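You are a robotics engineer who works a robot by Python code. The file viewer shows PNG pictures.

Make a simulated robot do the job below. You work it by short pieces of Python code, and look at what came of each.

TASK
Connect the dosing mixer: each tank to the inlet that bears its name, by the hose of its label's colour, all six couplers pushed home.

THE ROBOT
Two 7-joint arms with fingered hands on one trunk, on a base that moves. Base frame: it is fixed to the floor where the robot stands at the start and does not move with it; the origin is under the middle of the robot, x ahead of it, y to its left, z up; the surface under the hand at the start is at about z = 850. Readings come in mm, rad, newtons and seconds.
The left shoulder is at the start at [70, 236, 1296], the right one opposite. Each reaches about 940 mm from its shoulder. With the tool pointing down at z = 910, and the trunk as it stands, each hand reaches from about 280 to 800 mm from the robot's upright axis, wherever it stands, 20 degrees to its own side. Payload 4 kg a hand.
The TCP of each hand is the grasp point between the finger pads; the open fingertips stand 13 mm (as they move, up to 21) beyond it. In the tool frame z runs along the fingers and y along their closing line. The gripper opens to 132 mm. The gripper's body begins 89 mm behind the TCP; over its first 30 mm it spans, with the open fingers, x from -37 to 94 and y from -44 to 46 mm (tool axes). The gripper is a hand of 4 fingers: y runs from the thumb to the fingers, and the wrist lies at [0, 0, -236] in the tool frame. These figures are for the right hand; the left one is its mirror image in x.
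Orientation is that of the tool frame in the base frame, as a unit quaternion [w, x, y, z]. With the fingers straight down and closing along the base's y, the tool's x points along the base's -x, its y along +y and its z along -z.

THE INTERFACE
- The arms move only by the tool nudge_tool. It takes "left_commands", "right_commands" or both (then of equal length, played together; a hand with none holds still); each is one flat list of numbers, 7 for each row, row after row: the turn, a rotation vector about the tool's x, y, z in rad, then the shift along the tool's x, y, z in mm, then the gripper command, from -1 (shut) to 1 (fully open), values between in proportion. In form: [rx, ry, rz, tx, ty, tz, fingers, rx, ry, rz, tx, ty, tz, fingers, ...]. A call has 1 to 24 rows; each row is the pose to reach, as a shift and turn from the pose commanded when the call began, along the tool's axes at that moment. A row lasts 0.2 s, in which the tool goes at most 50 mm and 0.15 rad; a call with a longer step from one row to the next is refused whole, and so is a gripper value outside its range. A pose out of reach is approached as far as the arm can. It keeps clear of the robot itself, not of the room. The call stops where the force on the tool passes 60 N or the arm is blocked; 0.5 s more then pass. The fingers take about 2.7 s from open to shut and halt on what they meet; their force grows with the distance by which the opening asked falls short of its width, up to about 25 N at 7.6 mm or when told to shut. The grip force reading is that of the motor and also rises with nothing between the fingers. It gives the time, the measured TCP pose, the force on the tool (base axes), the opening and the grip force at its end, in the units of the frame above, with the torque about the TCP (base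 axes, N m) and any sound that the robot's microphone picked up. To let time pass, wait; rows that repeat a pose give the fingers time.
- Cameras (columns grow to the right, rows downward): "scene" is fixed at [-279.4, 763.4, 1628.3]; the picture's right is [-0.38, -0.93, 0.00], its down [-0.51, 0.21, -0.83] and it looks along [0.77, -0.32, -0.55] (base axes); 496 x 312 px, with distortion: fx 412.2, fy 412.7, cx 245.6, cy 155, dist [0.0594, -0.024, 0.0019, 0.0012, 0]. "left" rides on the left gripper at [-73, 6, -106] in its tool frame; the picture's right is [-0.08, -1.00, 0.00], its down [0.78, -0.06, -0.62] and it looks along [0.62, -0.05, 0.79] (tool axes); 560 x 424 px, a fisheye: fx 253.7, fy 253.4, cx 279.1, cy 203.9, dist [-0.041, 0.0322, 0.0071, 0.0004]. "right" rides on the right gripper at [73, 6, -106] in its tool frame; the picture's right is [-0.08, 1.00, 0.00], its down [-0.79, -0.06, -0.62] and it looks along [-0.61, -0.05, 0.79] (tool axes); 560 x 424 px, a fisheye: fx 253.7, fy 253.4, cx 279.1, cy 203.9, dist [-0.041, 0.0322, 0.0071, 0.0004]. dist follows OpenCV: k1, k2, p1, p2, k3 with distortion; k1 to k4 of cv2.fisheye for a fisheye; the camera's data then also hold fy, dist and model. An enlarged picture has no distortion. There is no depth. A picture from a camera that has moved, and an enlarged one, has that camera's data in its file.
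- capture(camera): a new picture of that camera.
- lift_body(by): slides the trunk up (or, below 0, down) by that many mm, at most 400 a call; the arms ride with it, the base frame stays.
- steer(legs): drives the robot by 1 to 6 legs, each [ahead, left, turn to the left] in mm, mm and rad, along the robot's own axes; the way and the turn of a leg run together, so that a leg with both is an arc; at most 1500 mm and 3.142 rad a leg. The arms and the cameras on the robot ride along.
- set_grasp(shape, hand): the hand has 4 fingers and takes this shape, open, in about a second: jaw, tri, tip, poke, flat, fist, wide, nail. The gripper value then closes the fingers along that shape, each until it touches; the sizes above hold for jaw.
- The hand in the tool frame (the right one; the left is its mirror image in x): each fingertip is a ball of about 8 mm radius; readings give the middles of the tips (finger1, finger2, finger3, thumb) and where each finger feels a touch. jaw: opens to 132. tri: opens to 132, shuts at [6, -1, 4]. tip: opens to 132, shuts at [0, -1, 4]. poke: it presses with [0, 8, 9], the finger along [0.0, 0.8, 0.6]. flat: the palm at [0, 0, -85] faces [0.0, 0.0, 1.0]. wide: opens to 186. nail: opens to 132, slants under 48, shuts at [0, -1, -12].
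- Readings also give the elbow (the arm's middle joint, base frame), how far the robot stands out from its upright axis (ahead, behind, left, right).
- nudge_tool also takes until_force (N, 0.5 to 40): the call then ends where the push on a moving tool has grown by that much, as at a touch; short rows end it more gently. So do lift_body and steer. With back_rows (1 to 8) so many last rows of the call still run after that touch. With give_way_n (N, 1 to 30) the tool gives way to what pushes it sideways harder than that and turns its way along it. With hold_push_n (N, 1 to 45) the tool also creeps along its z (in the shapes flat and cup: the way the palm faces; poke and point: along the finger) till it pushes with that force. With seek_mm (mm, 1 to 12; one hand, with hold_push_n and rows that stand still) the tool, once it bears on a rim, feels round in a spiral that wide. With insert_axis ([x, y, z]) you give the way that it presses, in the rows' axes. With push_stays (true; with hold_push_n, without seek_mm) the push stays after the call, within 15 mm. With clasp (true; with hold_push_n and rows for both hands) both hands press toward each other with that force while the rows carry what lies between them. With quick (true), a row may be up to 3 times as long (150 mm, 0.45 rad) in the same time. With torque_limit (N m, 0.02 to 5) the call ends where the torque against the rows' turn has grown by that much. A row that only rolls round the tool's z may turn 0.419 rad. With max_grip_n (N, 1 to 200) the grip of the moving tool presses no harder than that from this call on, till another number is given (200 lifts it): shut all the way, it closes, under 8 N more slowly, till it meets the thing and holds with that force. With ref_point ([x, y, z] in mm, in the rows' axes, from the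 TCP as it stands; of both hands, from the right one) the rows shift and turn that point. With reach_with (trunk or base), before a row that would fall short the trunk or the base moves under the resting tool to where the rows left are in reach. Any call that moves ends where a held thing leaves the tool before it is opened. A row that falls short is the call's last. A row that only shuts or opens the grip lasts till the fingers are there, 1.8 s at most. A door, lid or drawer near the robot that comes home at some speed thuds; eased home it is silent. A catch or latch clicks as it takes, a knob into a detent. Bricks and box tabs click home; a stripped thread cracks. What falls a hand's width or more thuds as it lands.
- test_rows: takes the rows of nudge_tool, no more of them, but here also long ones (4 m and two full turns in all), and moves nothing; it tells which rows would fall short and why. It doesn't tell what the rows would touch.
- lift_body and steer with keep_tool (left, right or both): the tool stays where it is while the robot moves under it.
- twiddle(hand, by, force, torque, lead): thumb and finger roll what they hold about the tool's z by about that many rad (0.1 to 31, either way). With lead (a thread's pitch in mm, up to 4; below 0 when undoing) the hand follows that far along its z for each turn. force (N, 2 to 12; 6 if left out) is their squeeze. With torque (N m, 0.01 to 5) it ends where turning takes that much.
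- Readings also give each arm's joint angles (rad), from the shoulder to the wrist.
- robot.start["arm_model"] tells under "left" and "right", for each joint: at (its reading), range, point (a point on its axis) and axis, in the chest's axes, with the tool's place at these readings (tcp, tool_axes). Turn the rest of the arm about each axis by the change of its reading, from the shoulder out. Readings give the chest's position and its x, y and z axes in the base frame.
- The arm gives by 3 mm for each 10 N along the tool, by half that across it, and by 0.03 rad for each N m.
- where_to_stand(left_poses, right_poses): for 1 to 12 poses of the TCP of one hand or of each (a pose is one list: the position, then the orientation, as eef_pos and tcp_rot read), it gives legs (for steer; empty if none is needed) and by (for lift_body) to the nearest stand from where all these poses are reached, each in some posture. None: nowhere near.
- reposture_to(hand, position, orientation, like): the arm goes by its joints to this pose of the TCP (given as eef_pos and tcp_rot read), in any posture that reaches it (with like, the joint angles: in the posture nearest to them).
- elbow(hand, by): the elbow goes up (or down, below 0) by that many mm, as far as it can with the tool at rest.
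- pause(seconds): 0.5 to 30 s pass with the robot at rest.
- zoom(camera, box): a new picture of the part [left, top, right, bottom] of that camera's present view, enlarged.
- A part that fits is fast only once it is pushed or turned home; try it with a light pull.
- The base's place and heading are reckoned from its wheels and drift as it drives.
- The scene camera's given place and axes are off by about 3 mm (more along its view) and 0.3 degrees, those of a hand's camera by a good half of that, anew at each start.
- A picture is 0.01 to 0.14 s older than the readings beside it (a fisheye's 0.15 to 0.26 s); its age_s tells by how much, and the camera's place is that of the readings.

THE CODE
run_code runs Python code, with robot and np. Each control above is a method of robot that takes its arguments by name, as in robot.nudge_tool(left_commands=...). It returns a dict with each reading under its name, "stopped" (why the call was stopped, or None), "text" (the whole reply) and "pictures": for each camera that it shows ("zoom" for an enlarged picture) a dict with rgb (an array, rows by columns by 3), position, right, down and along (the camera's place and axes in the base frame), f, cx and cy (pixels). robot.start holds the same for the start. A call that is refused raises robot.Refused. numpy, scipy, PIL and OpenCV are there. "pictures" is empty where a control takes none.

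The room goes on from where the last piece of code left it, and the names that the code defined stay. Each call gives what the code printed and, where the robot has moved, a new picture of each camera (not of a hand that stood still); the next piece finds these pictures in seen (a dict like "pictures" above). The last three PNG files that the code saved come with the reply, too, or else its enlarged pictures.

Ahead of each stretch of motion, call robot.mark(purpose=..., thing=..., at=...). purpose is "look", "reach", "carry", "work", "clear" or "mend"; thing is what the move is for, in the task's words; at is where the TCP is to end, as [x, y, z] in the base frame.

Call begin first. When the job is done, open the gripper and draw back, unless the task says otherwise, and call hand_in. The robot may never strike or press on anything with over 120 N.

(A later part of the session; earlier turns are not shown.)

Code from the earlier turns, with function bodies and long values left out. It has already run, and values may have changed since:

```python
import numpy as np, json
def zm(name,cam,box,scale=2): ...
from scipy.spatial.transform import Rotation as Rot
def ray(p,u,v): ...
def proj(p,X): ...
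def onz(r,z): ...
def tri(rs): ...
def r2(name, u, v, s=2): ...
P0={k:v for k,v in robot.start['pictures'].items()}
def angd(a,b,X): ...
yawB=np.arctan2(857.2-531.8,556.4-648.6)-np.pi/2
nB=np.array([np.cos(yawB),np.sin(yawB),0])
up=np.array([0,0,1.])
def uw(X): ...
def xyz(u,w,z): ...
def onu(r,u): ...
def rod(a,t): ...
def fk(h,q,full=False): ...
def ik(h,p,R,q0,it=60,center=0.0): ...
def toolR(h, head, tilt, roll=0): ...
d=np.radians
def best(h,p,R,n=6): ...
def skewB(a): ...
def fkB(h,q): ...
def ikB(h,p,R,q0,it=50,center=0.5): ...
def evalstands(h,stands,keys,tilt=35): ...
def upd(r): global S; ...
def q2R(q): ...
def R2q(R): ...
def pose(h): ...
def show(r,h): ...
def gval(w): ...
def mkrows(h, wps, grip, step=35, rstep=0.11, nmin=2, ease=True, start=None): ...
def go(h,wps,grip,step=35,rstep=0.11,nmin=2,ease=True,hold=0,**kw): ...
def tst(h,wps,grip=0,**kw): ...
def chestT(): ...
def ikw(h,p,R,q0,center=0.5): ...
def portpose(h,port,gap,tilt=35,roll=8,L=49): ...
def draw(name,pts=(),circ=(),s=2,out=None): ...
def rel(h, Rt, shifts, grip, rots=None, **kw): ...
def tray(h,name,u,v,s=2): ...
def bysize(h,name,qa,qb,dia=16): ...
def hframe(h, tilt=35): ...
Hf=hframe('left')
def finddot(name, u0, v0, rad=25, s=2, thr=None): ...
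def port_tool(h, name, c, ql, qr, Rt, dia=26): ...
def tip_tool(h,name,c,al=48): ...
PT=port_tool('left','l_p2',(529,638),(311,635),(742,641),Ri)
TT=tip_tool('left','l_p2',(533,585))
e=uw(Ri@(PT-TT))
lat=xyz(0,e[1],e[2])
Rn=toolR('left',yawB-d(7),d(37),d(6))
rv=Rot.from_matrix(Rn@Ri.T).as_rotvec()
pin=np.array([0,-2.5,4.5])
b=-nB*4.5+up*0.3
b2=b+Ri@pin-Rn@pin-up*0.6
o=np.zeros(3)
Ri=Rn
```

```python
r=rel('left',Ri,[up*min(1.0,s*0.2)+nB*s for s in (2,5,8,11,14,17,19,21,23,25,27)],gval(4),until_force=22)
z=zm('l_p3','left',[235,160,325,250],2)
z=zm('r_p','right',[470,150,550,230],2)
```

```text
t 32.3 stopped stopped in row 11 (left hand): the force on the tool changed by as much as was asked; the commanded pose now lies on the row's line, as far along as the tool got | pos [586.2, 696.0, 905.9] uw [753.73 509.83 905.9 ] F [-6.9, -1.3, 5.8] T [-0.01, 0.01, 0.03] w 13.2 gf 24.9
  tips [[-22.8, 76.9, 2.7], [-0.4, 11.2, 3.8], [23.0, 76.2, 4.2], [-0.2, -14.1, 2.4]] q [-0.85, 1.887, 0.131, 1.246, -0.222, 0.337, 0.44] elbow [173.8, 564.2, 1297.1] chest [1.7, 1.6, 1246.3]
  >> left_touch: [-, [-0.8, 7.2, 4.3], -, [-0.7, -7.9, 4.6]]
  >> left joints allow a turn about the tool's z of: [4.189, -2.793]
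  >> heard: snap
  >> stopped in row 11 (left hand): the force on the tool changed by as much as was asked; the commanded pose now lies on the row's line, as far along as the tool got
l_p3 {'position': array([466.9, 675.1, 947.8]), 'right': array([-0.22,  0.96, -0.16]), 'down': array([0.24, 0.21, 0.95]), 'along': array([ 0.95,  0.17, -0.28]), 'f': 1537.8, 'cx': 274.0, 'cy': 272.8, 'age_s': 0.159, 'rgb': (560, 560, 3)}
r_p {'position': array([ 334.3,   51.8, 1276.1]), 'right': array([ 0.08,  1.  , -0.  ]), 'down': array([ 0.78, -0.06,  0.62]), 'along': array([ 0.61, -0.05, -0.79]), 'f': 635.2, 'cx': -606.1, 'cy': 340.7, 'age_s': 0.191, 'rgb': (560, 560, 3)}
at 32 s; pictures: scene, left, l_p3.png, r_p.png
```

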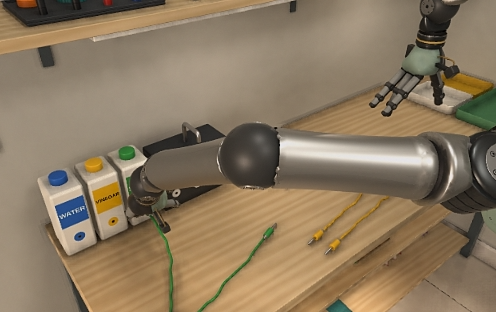

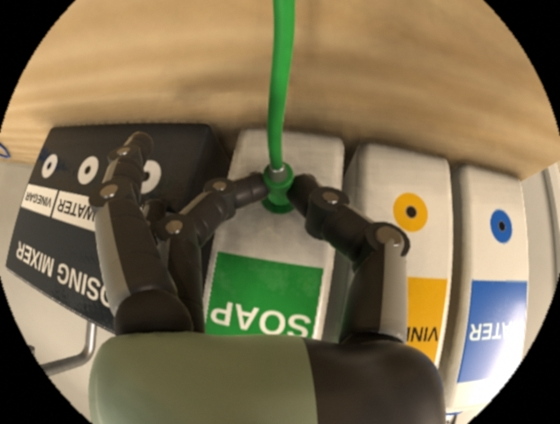

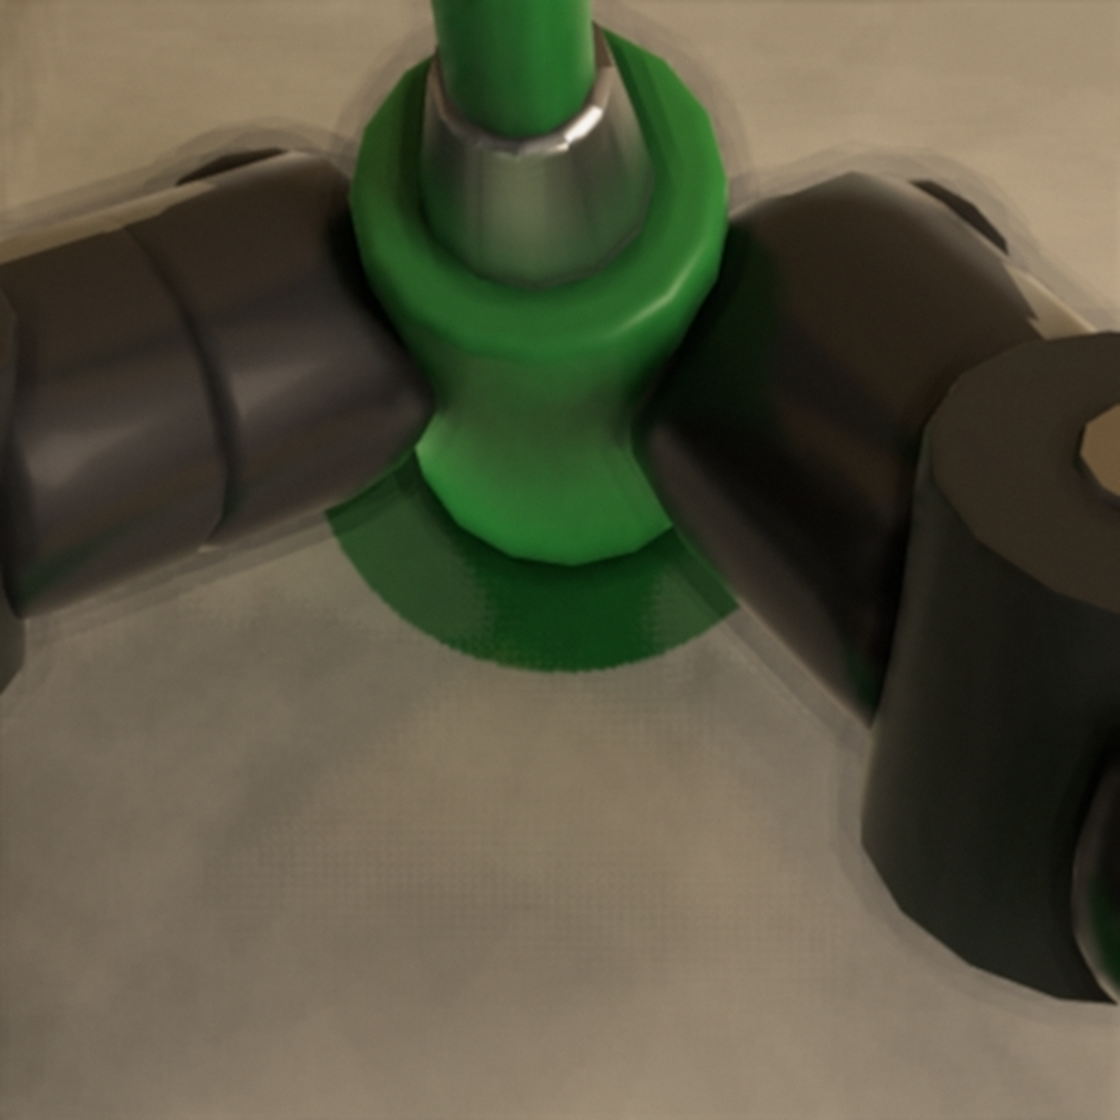

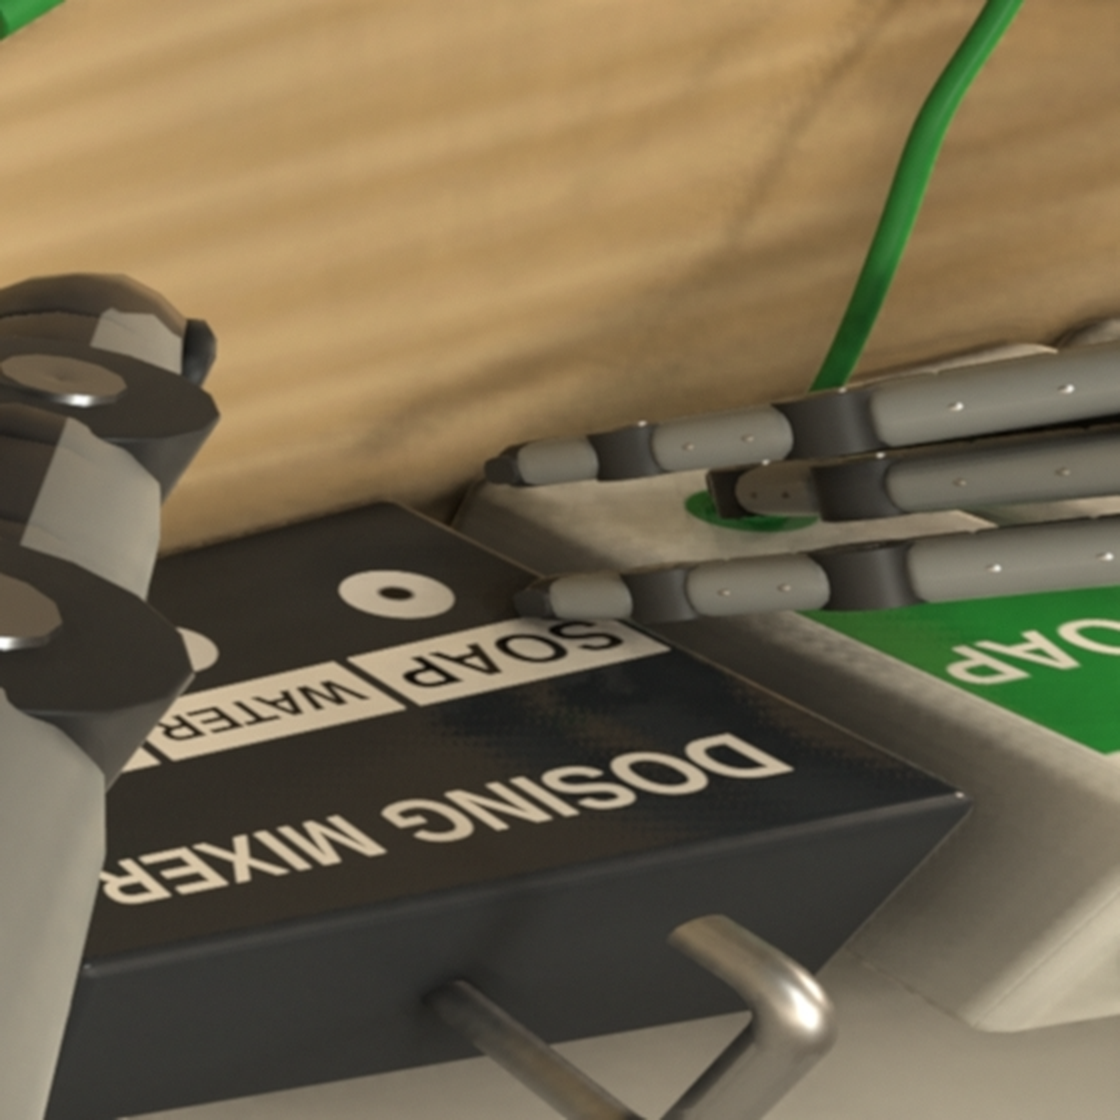

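```python
r=rel('left',Ri,[-nB*s+up*0.5 for s in (2,4,5.5,5.5)],gval(4))
z=zm('l_p3','left',[235,160,325,250],2)
z=zm('s_g1','scene',[150,200,330,312],2)
z=zm('r_g1','right',[400,20,540,160],2)
```

```text
t 33.2 stopped None | pos [586.6, 695.5, 905.4] uw [753.98 509.24 905.4 ] F [1.8, 1.5, 2.3] T [0.06, -0.03, 0.04] w 13.3 gf 24.7
  tips [[-22.8, 76.9, 2.7], [-0.4, 11.2, 3.8], [23.0, 76.2, 4.2], [-0.2, -14.1, 2.4]] q [-0.81, 1.873, 0.112, 1.267, -0.234, 0.319, 0.426] elbow [168.4, 566.5, 1298.2] chest [4.9, 2.8, 1246.0]
  >> left_touch: [-, [-0.7, 6.5, 4.4], -, [-0.6, -8.1, 4.3]]
  >> left joints allow a turn about the tool's z of: [4.363, -2.793]
l_p3 {'position': array([465.4, 674. , 947.8]), 'right': array([-0.22,  0.96, -0.16]), 'down': array([0.23, 0.21, 0.95]), 'along': array([ 0.95,  0.17, -0.27]), 'f': 1537.8, 'cx': 274.0, 'cy': 272.8, 'age_s': 0.16, 'rgb': (560, 560, 3)}
s_g1 {'position': array([-279.4,  763.4, 1628.3]), 'right': array([-0.38, -0.93,  0.  ]), 'down': array([-0.51,  0.21, -0.83]), 'along': array([ 0.77, -0.32, -0.55]), 'f': 1139.9, 'cx': 263.4, 'cy': -120.0, 'age_s': 0.096, 'rgb': (312, 496, 3)}
r_g1 {'position': array([ 335.2,   51.5, 1275. ]), 'right': array([ 0.08,  1.  , -0.  ]), 'down': array([ 0.79, -0.06,  0.62]), 'along': array([ 0.61, -0.05, -0.79]), 'f': 286.7, 'cx': -55.1, 'cy': 614.8, 'age_s': 0.192, 'rgb': (560, 560, 3)}
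at 33 s; pictures: scene, l_p3.png, s_g1.png, r_g1.png
```

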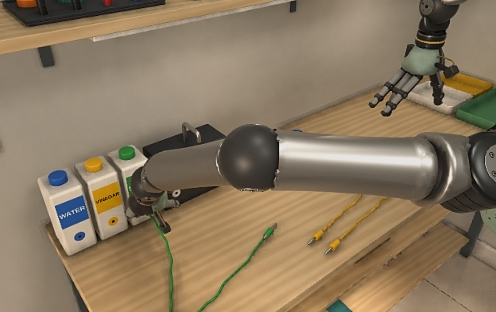

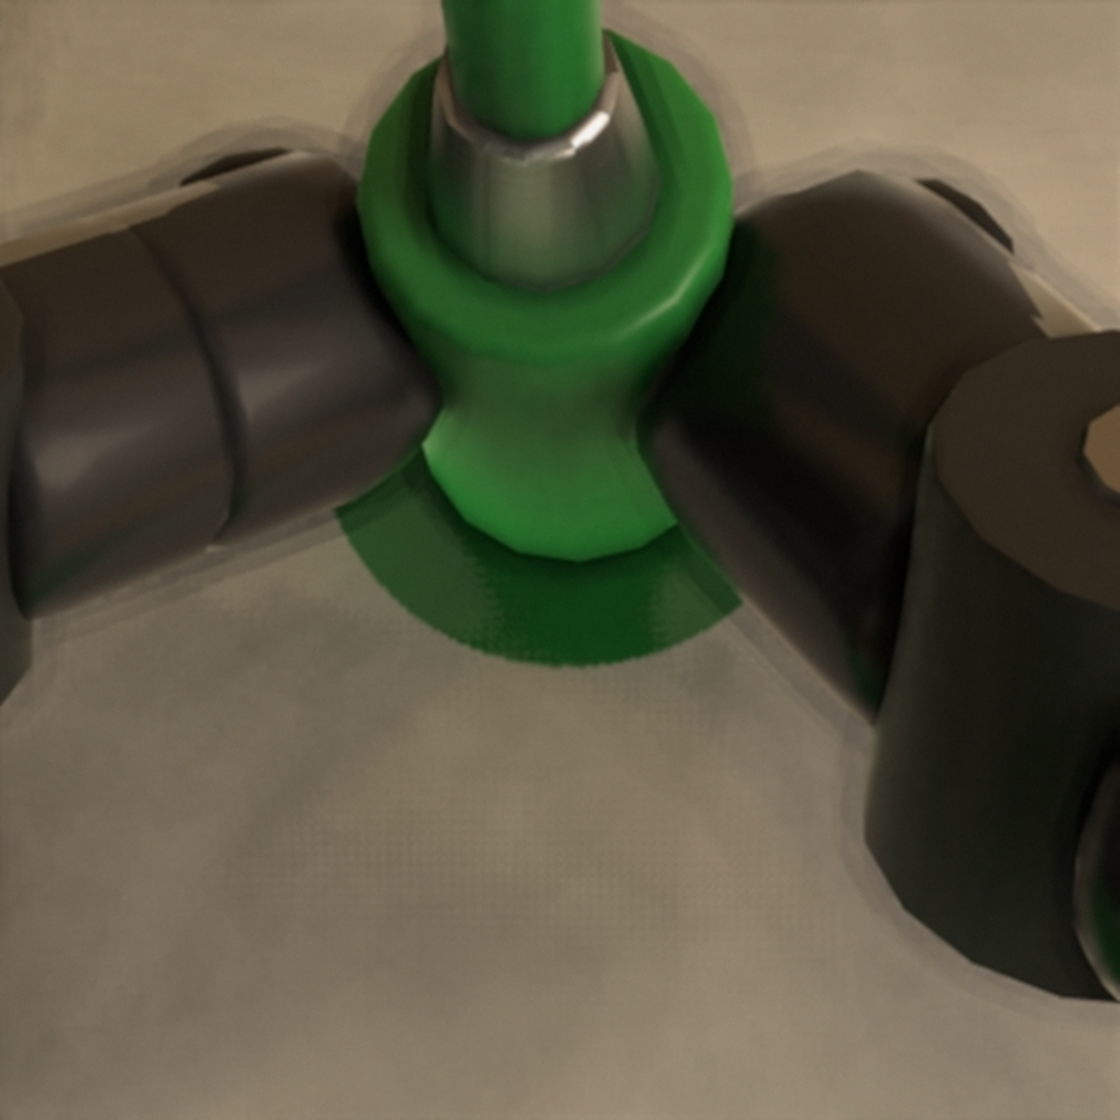

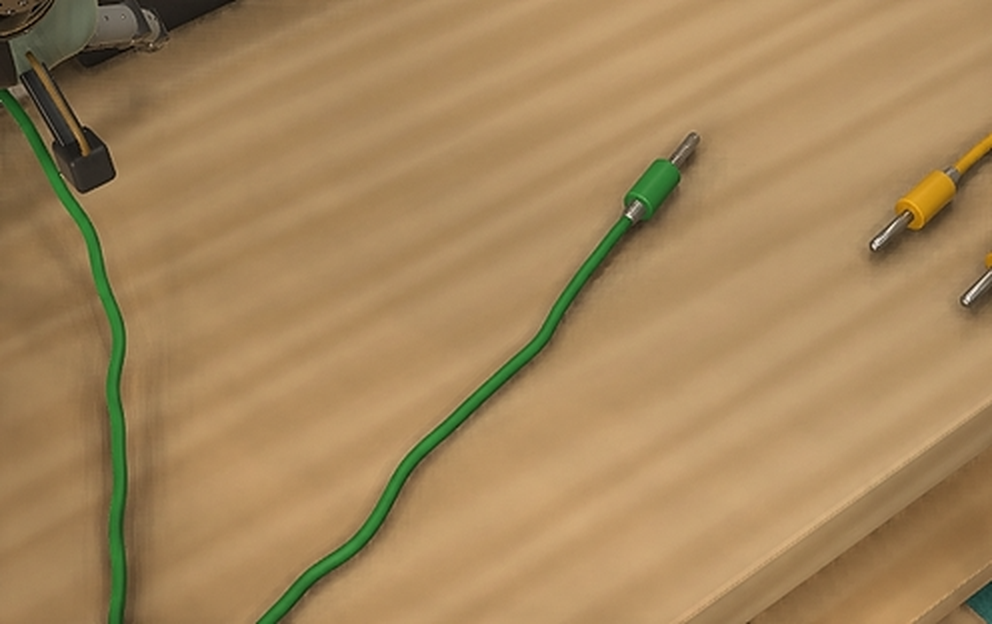

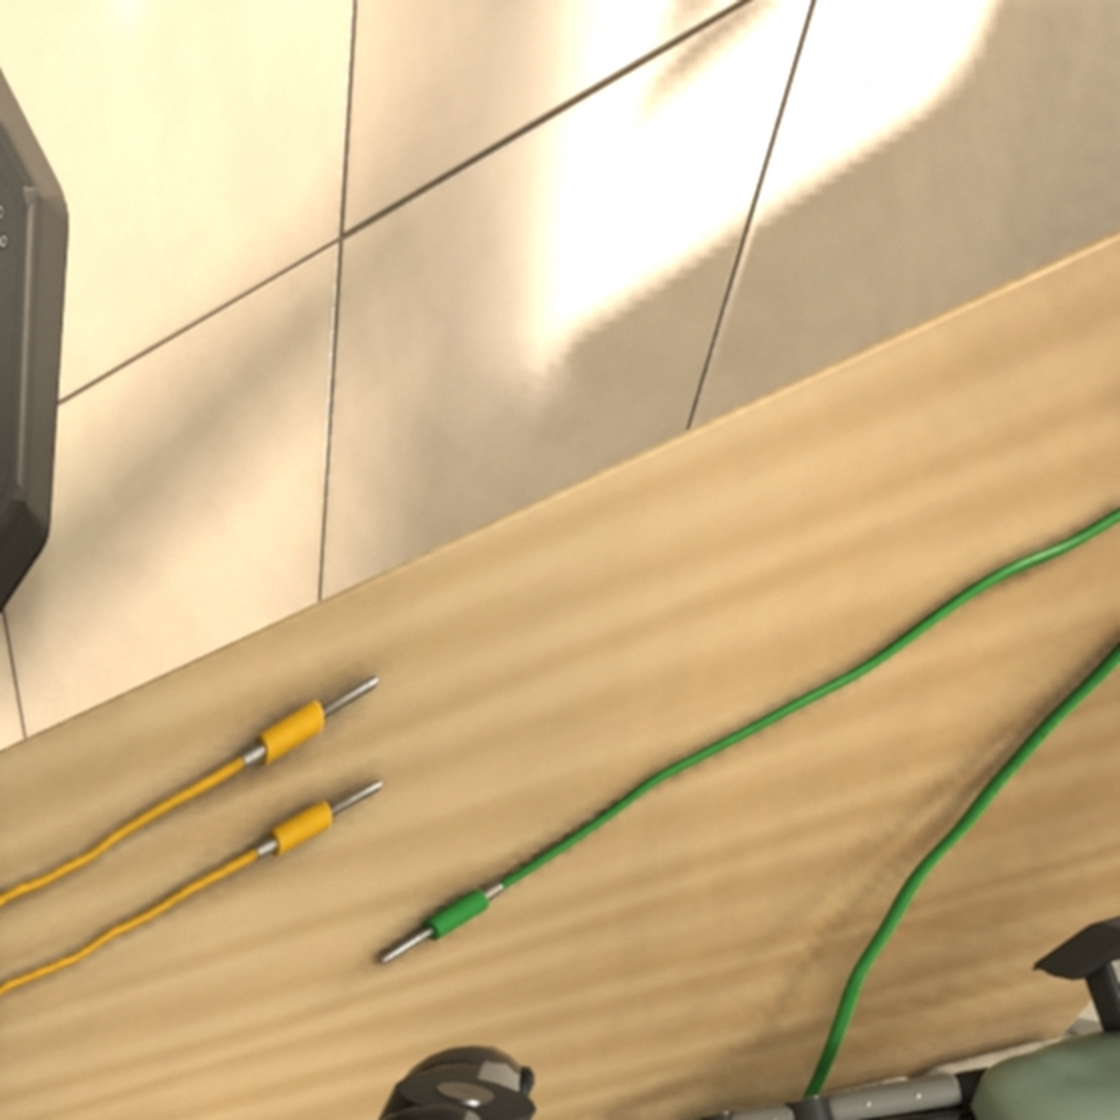

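```python
ZC=858.5
print('g2 check: scene',onz(r2('s_gb',565,414),ZC),'right',onz(r2('r_coup',354,976),ZC),'hand ~ (516.2,265)')
for qs,qr in [((631,217),(502,885)),((641,205),(484,897)),((669,171),(432,930)),((696,135),(381,961))]:
    print(onz(r2('s_g1',*qs),ZC),onz(r2('r_g1',*qr),ZC))
rear=onz(r2('r_g1',502,885),ZC);tip=onz(r2('r_g1',381,961),ZC);a=(tip-rear)/np.linalg.norm(tip-rear);hd=np.arctan2(a[1],a[0]);print(np.degrees(hd))
def grasppose(h,rearface,hd,yawoff=7,tilt=35,roll=0.5,ahead=7.0):
    a=np.array([np.cos(hd),np.sin(hd),0]);R=toolR(h,hd+(d(yawoff) if h=='right' else -d(yawoff)),d(tilt),d(roll))
    p=rearface+a*ahead-R@np.array([0,0.7,4.0]);p[2]=866.0;return p,R
pg,Rg=grasppose('left',rear+a*10,hd);print(pg,[(pg+Rg@np.array(t)).round() for t in [(-23,103,-12),(23,103,-12),(-23,77,4)]])
p,R=pose('left')
wps=[(p+up*30-nB*15,Ri),((p+pg)/2+up*75,toolR('left',(yawB+hd-d(14))/2,d(36),d(3))),(pg+up*45-a*5,Rg),(pg-up*3,Rg)]
t=tst('left',wps)
```

```text
g2 check: scene [520.77 257.42 858.5 ] right [515.63 264.97 858.5 ] hand ~ (516.2,265)
[421.2  423.39 858.5 ] [415.8  427.18 858.5 ]
[426.62 415.73 858.5 ] [421.77 419.64 858.5 ]
[442.39 393.65 858.5 ] [438.8  396.36 858.5 ]
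[460.2 370.6 858.5] [455.7  371.65 858.5 ]
-54.298794080137405
[425.25 415.74 866.  ] [array([323., 389., 864.]), array([341., 356., 890.]), array([350., 393., 850.])]
16 rows: every row is in reach
left fingertips at the last pose, as now bent (base frame): [[347.0, 393.0, 848.0], [414.0, 408.0, 860.0], [365.0, 359.0, 874.0], [435.0, 421.0, 861.0]]
at 33 s; pictures: scene
```

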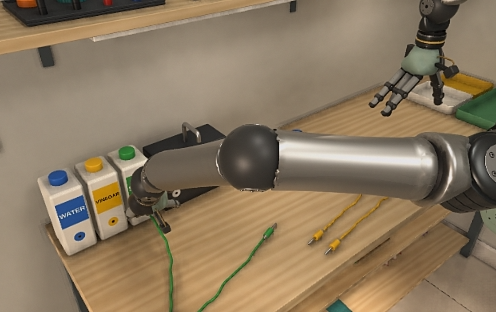

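```python
robot.mark(purpose='clear',thing='green hose, first coupler',at=(p+up*30-nB*15).round().tolist())
r=rel('left',Ri,[nB*0.8],gval(26))
robot.mark(purpose='reach',thing='green hose, second coupler',at=pg.round().tolist())
p,R=pose('left')
wps=[(p+up*30-nB*12,Ri),((p+pg)/2+up*75,toolR('left',(yawB+hd-d(14))/2,d(36),d(3))),(pg+up*55-a*3,Rg),(pg+up*14,Rg)]
r=go('left',wps,gval(34),step=35)
z=zm('l_g','left',[225,120,335,230],2)
c=proj(seen['right'] if 'right' in seen else P0['right'],pg) 
z=zm('r_p','right',[430,75,490,135],2)
```

```text
t 34.7 stopped None | pos [585.8, 695.1, 904.4] uw [753.1  509.08 904.4 ] F [-0.1, -0.5, 0.4] T [0.0, 0.02, 0.03] w 28.3 gf 0.0
  tips [[-23.4, 99.7, -9.8], [-0.2, 20.9, 5.6], [23.0, 99.0, -9.6], [-0.1, -23.5, 3.6]] q [-0.819, 1.874, 0.115, 1.267, -0.23, 0.321, 0.428] elbow [170.4, 568.3, 1293.7] chest [4.7, 2.5, 1246.0]
  >> left joints allow a turn about the tool's z of: [4.363, -2.793]
t 38.4 stopped None | pos [422.9, 414.4, 881.4] uw [519.85 283.42 881.4 ] F [0.2, 0.4, -0.2] T [0.0, -0.05, 0.0] w 32.6 gf 0.0
  tips [[-22.3, 102.4, -11.9], [0.0, 25.9, 4.7], [22.7, 103.2, -12.1], [-0.1, -26.1, 4.0]] q [-0.264, 1.937, -0.49, 1.948, -0.234, 0.461, -0.562] elbow [123.5, 564.3, 1347.8] chest [3.2, 1.7, 1248.2]
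  >> left joints allow a turn about the tool's z of: [2.793, -3.665]
l_g {'position': array([360.2, 518.4, 924.5]), 'right': array([ 0.84,  0.53, -0.06]), 'down': array([ 0.2 , -0.22,  0.96]), 'along': array([ 0.5 , -0.82, -0.29]), 'f': 1215.4, 'cx': 275.2, 'cy': 429.8, 'age_s': 0.18, 'rgb': (560, 560, 3)}
r_p {'position': array([ 334.6,   52.3, 1276. ]), 'right': array([ 0.08,  1.  , -0.  ]), 'down': array([ 0.79, -0.06,  0.61]), 'along': array([ 0.61, -0.05, -0.79]), 'f': 1003.8, 'cx': -710.5, 'cy': 830.9, 'age_s': 0.212, 'rgb': (560, 560, 3)}
at 38 s; pictures: scene, left, l_g.png, r_p.png
```

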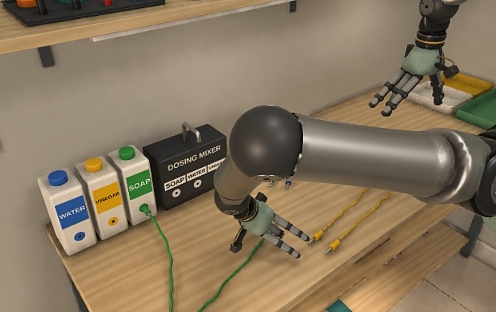

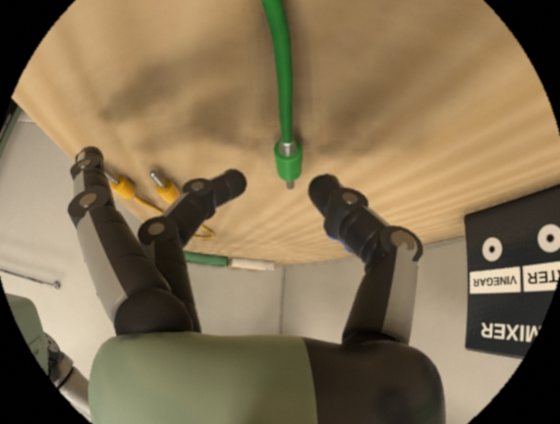

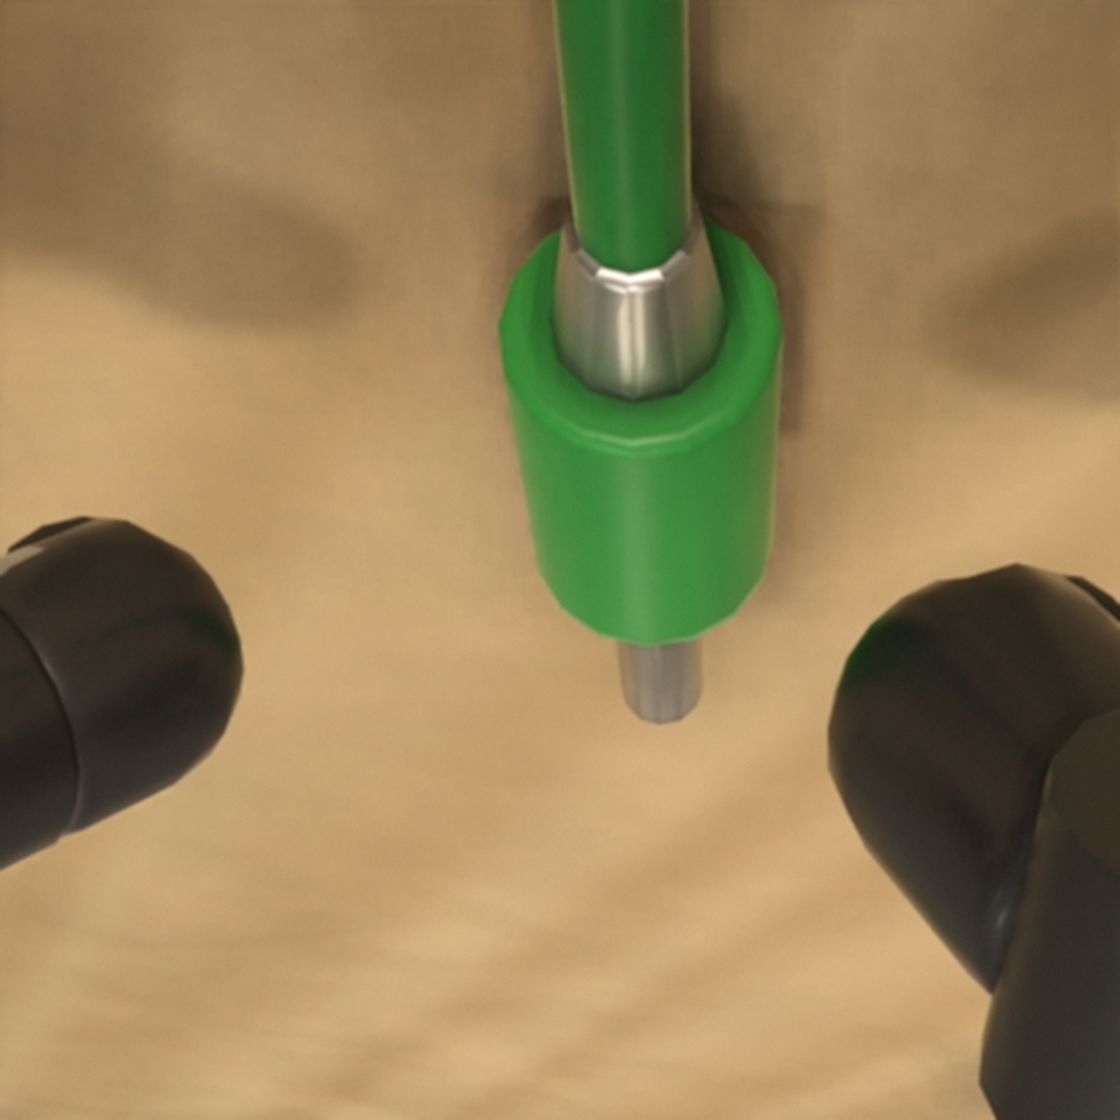

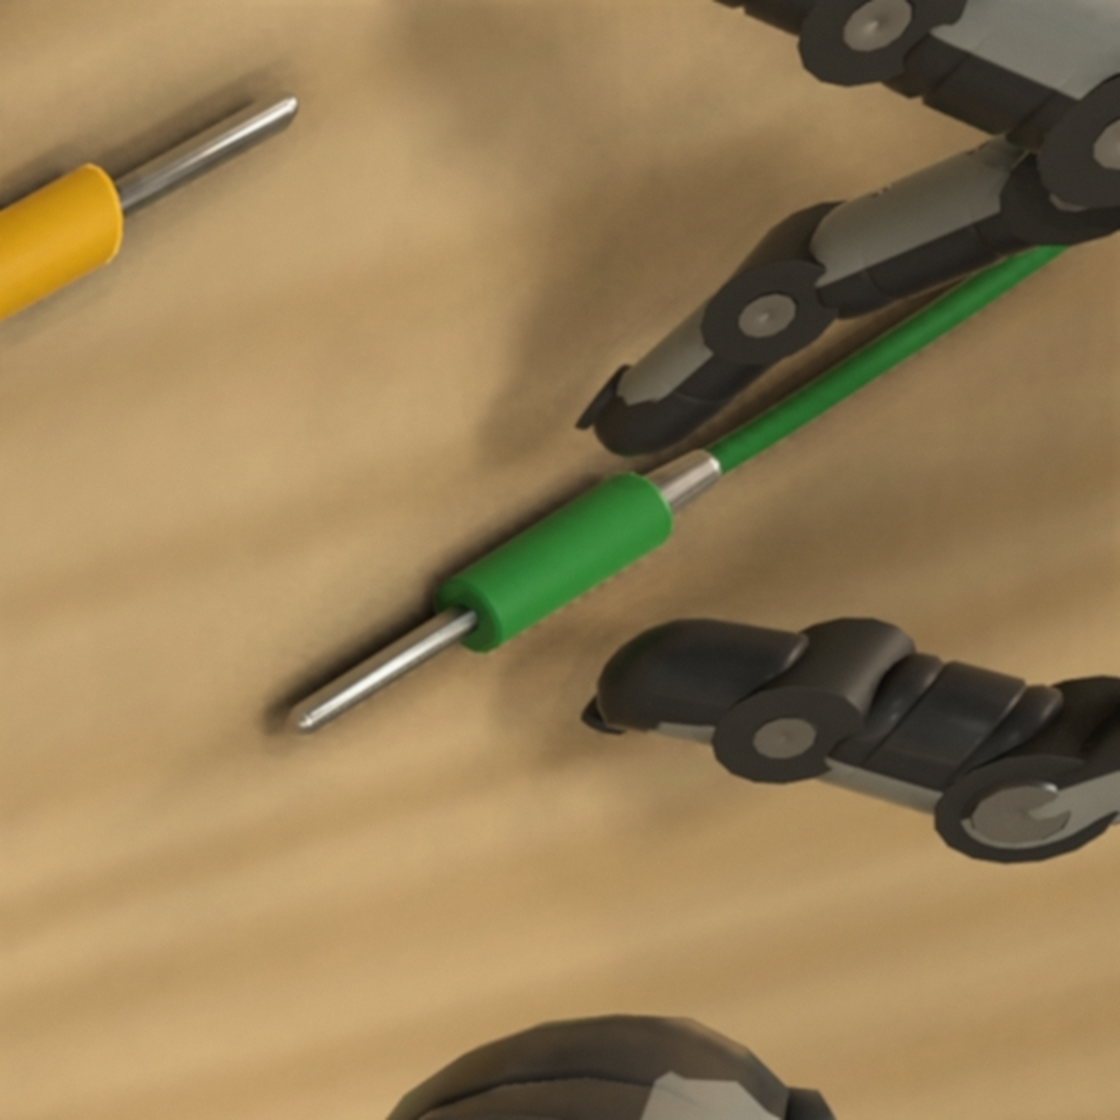

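```python
def coupler_rel(h,name,Rt,ra,rb,tipc):
    Rr=bysize(h,name,ra,rb,15);Rw=Rt@Rr
    o,dd=tray(h,name,*tipc);o=Rt@o;dd=Rt@dd;Tw=o+dd*(Rw[2]-o[2])/dd[2]
    a=Tw-Rw;print('rear rel',Rw,'len',np.linalg.norm(a),'heading',np.degrees(np.arctan2(a[1],a[0])),'abs z',pose(h)[0][2]+Rw[2])
    return Rw,a/np.linalg.norm(a)
Rw,a=coupler_rel('left','l_g',Rg,(499,328),(782,328),(661,686))
print('first grasp for reference',Hf.T@bysize('left','l_g2',(428,272),(709,295),15),Hf.T@bysize('left','l_g4',(438,362),(735,386),15))
sh=Rw+a*7.0-Rg@np.array([0,-0.3,4.0]);print(sh,Hf.T@Rg.T@sh)
sh[2]=0
r=rel('left',Rg,[sh*f-up*s for f,s in [(0.6,4),(1,8.5),(1,11.5),(1,13),(1,14.5),(1,16),(1,17.5),(1,19),(1,20.5)]],gval(34),until_force=3)
z=zm('l_g4b','left',[225,140,335,250],2)
```

```text
rear rel [ -0.11   6.08 -20.34] len 52.33459821694318 heading -53.98344608748401 abs z 861.0602860883258
first grasp for reference [ -5.47   0.93 -22.61] [-5.27 -0.76 -5.37]
[  2.66   2.3  -17.06] [ -0.74  -3.59 -17.03]
t 40.6 stopped stopped in row 9 (left hand): the force on the tool changed by as much as was asked; the commanded pose now lies on the row's line, as far along as the tool got | pos [426.0, 418.1, 864.4] uw [523.84 286.13 864.4 ] F [0.0, 0.4, 2.1] T [0.04, 0.0, 0.01] w 33.6 gf 0.1
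  tips [[-22.3, 102.4, -11.9], [0.0, 25.9, 4.7], [22.7, 103.2, -12.1], [0.2, -26.0, 2.5]] q [-0.323, 1.895, -0.435, 1.913, -0.257, 0.445, -0.593] elbow [125.2, 571.0, 1332.5] chest [3.3, 1.6, 1248.1]
  >> left_touch: [-, -, -, [-5.6, -29.1, 14.1]]
  >> left joints allow a turn about the tool's z of: [2.793, -3.665]
  >> stopped in row 9 (left hand): the force on the tool changed by as much as was asked; the commanded pose now lies on the row's line, as far along as the tool got
l_g4b {'position': array([363.9, 522.5, 909.3]), 'right': array([ 0.84,  0.53, -0.05]), 'down': array([ 0.2 , -0.22,  0.96]), 'along': array([ 0.5 , -0.82, -0.29]), 'f': 1237.1, 'cx': 275.1, 'cy': 326.5, 'age_s': 0.157, 'rgb': (560, 560, 3)}
at 41 s; pictures: scene, left, l_g4b.png
```

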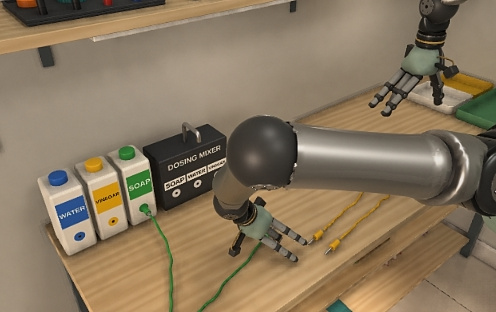

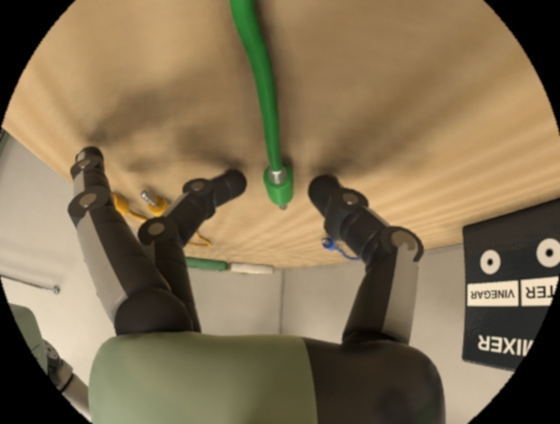

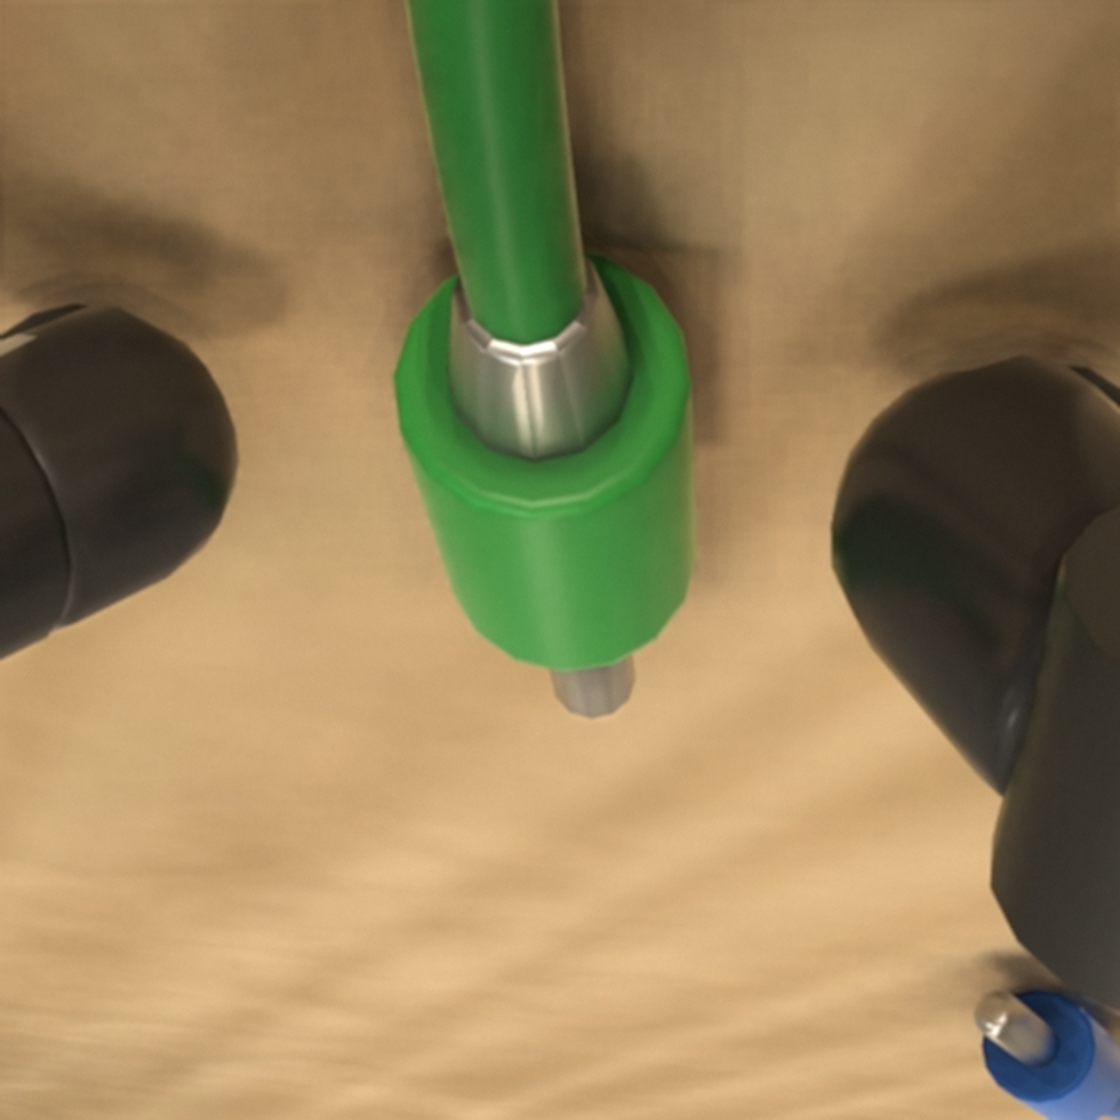

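```python
s=0.8*Rg[:,1]+0.8*up
r=rel('left',Rg,[s,s],[gval(30),-1])
z=zm('l_g5b','left',[235,160,325,250],2)
```

```text
t 42.0 stopped None | pos [424.0, 417.8, 866.2] uw [521.84 286.39 866.2 ] F [-0.4, -0.2, 1.1] T [0.01, 0.03, 0.02] w 14.9 gf 12.5
  tips [[-22.5, 93.3, -4.2], [-0.2, 9.4, 3.0], [23.0, 93.0, -4.5], [-0.6, -15.3, 2.2]] q [-0.314, 1.901, -0.447, 1.918, -0.253, 0.447, -0.59] elbow [129.5, 568.2, 1335.2] chest [3.1, 1.7, 1248.2]
  >> left_touch: [[-27.2, 93.8, 1.9], [-1.4, 5.5, 4.8], -, [-2.1, -9.4, 5.0]]
  >> left joints allow a turn about the tool's z of: [2.793, -3.665]
l_g5b {'position': array([362.9, 521.9, 911.8]), 'right': array([ 0.84,  0.53, -0.05]), 'down': array([ 0.2 , -0.22,  0.95]), 'along': array([ 0.5 , -0.82, -0.29]), 'f': 1537.8, 'cx': 274.0, 'cy': 272.8, 'age_s': 0.187, 'rgb': (560, 560, 3)}
at 42 s; pictures: scene, left, l_g5b.png
```

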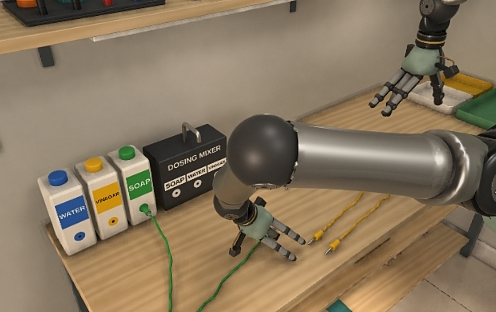

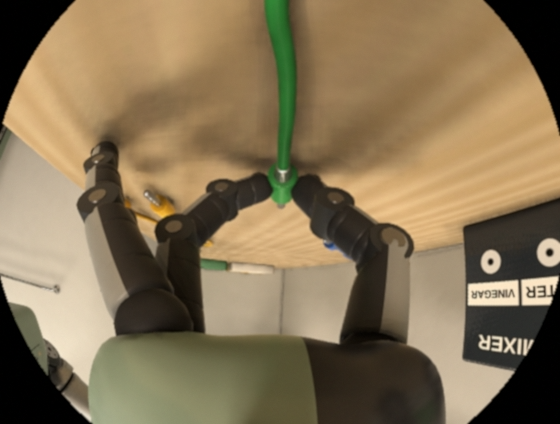

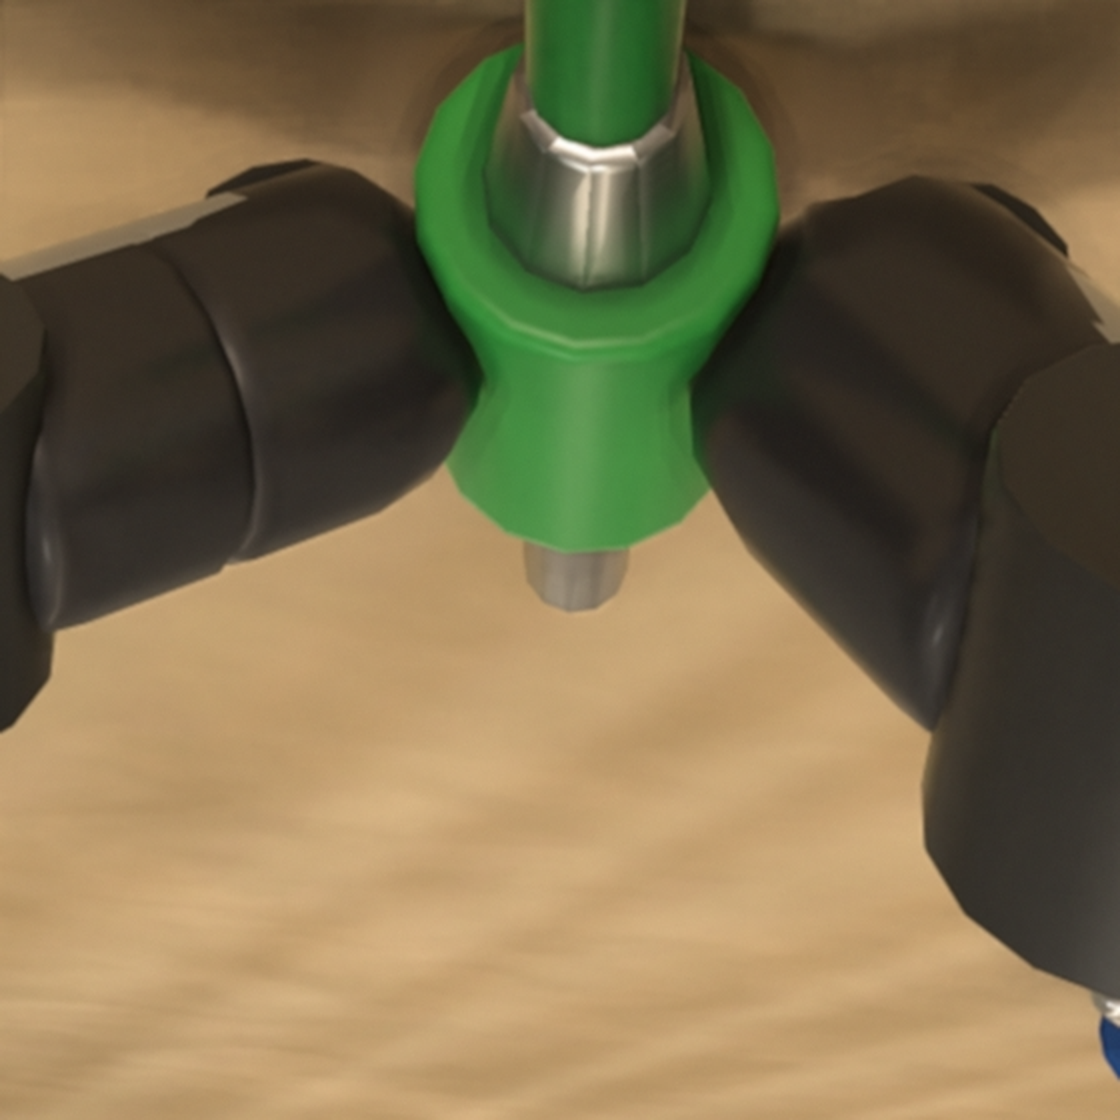

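```python
def inhand(h,name,ra,rb,tipc):
    Rr=bysize(h,name,ra,rb,15);o,dd=tray(h,name,*tipc);w=o-Rr;b=w@dd;t=-b+np.sqrt(b*b-w@w+52.7**2);Tt=o+dd*t
    a=(Tt-Rr)/52.7;Hf=hframe(h);A=Hf.T@a
    print('rear',Hf.T@Rr,'tip',Hf.T@Tt,'yaw(y)',round(np.degrees(np.arctan2(A[1],A[0])),1),'pitch',round(np.degrees(np.arcsin(A[2])),1));return Tt,a
def alignR(R,a):
    v=R@a;ax=np.cross(v,nB);return Rot.from_rotvec(ax/np.linalg.norm(ax)*np.arccos(v@nB)).as_matrix()@R
inhand('left','l_p2',(402,200),(770,213),(533,585))
TT,aT=inhand('left','l_g5b',(416,186),(779,204),(577,560))
Ri=alignR(toolR('left',yawB,d(35),d(6)),aT)
PMs=xyz(779,408.5,899.8);pI=PMs-nB*16.5-Ri@TT
p,R=pose('left')
wps=[(p+up*28,Rg),((p+pI)/2+up*45-nB*10,toolR('left',(yawB+hd-d(7))/2,d(35),d(4))),(pI-nB*22+up*7,Ri),(pI,Ri)]
t=tst('left',wps,step=30,rstep=0.11)
if 'every row is in reach' in t['text']:
    robot.mark(purpose='carry',thing='green hose, second coupler to the SOAP inlet',at=pI.round().tolist())
    rows=[0,0,0,0,0,0,-1]+mkrows('left',wps,-1,step=30,rstep=0.11)
    r=robot.nudge_tool(left_commands=rows);show(r,'left')
    z=zm('l_p2b','left',[235,160,325,250],2)
```

```text
rear [-4.49 -0.53 -5.34] tip [48.2  -1.49 -4.48] yaw(y) -1.0 pitch 0.9
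rear [-3.13 -1.06 -6.48] tip [49.48 -4.01 -6.52] yaw(y) -3.2 pitch -0.0
16 rows: every row is in reach
left fingertips at the last pose, as now bent (base frame): [[576.0, 491.0, 905.0], [580.0, 577.0, 904.0], [611.0, 502.0, 932.0], [574.0, 602.0, 902.0]]
t 43.3 stopped stopped in row 5 (left hand): the held thing left the tool; the commanded pose is now the measured one | pos [423.8, 420.4, 889.9] uw [522.35 288.94 889.9 ] F [0.7, 0.3, 0.0] T [-0.01, 0.03, -0.02] w 1.2 gf 0.1
  tips [[-23.0, 101.3, -11.4], [-0.3, 7.0, 5.8], [23.3, 102.4, -12.2], [0.3, -10.9, 2.9]] q [-0.215, 1.955, -0.518, 1.957, -0.244, 0.463, -0.541] elbow [122.4, 560.4, 1352.3] chest [4.1, 3.6, 1247.7]
  >> left joints allow a turn about the tool's z of: [2.793, -3.665]
  >> stopped in row 5 (left hand): the held thing left the tool; the commanded pose is now the measured one
l_p2b {'position': array([361.9, 522.1, 934. ]), 'right': array([ 0.84,  0.55, -0.05]), 'down': array([ 0.21, -0.22,  0.95]), 'along': array([ 0.51, -0.81, -0.3 ]), 'f': 1537.8, 'cx': 274.0, 'cy': 272.8, 'age_s': 0.18, 'rgb': (560, 560, 3)}
at 43 s; pictures: scene, left, l_p2b.png
```

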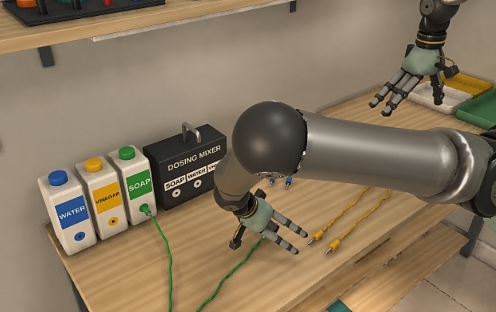

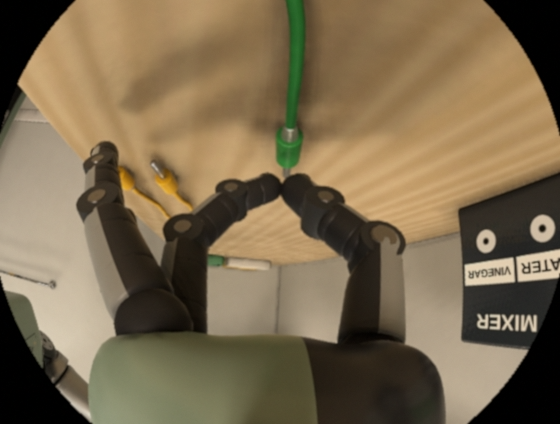

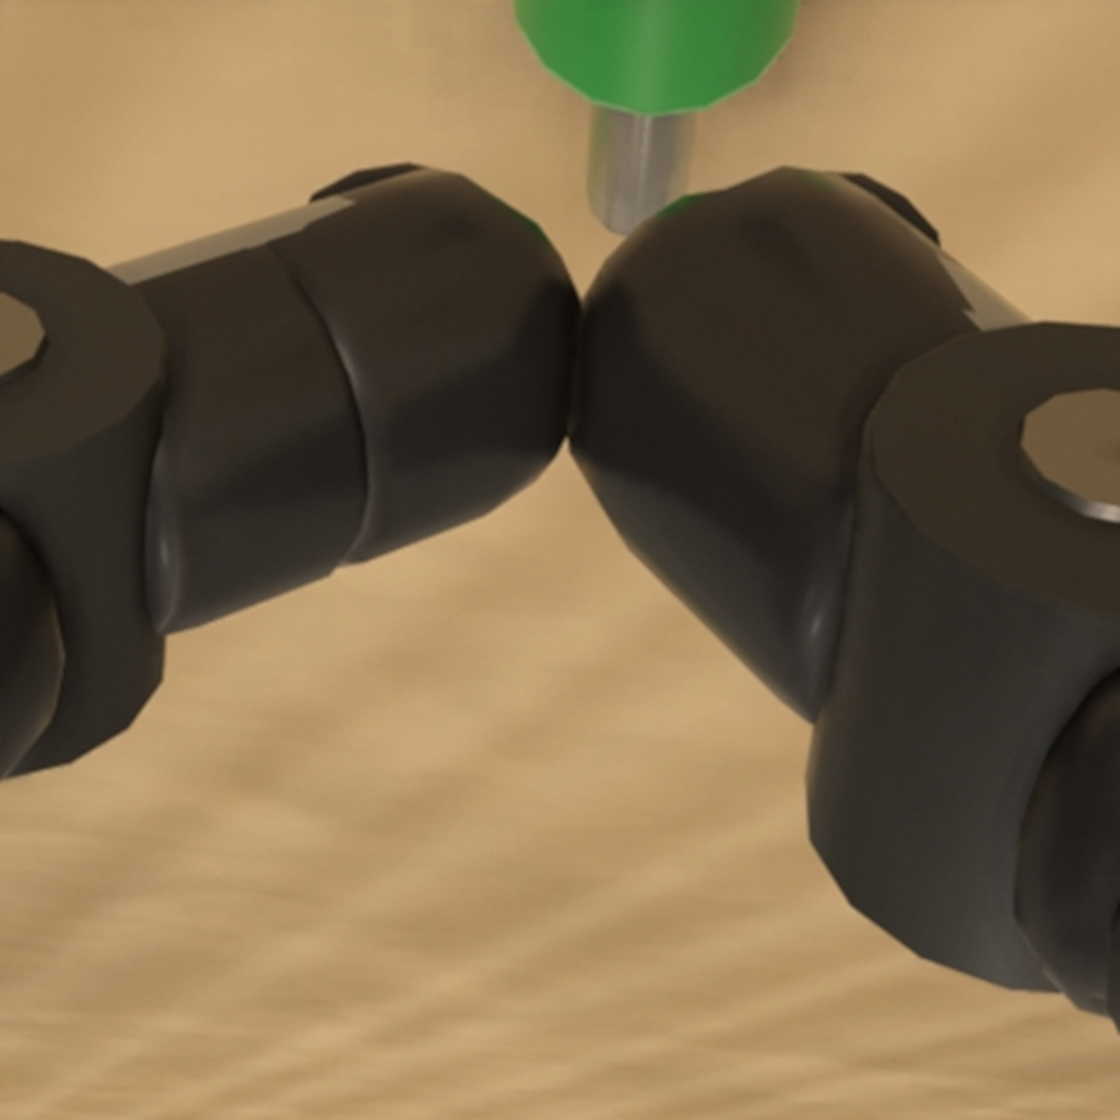

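```python
z=zm('l_g','left',[230,100,340,210],2)
```

```text
l_g {'position': array([361.9, 522.1, 934. ]), 'right': array([ 0.84,  0.55, -0.05]), 'down': array([ 0.21, -0.22,  0.95]), 'along': array([ 0.51, -0.81, -0.3 ]), 'f': 1184.2, 'cx': 249.0, 'cy': 530.5, 'age_s': 0.18, 'rgb': (560, 560, 3)}
at 43 s; pictures: l_g.png
```

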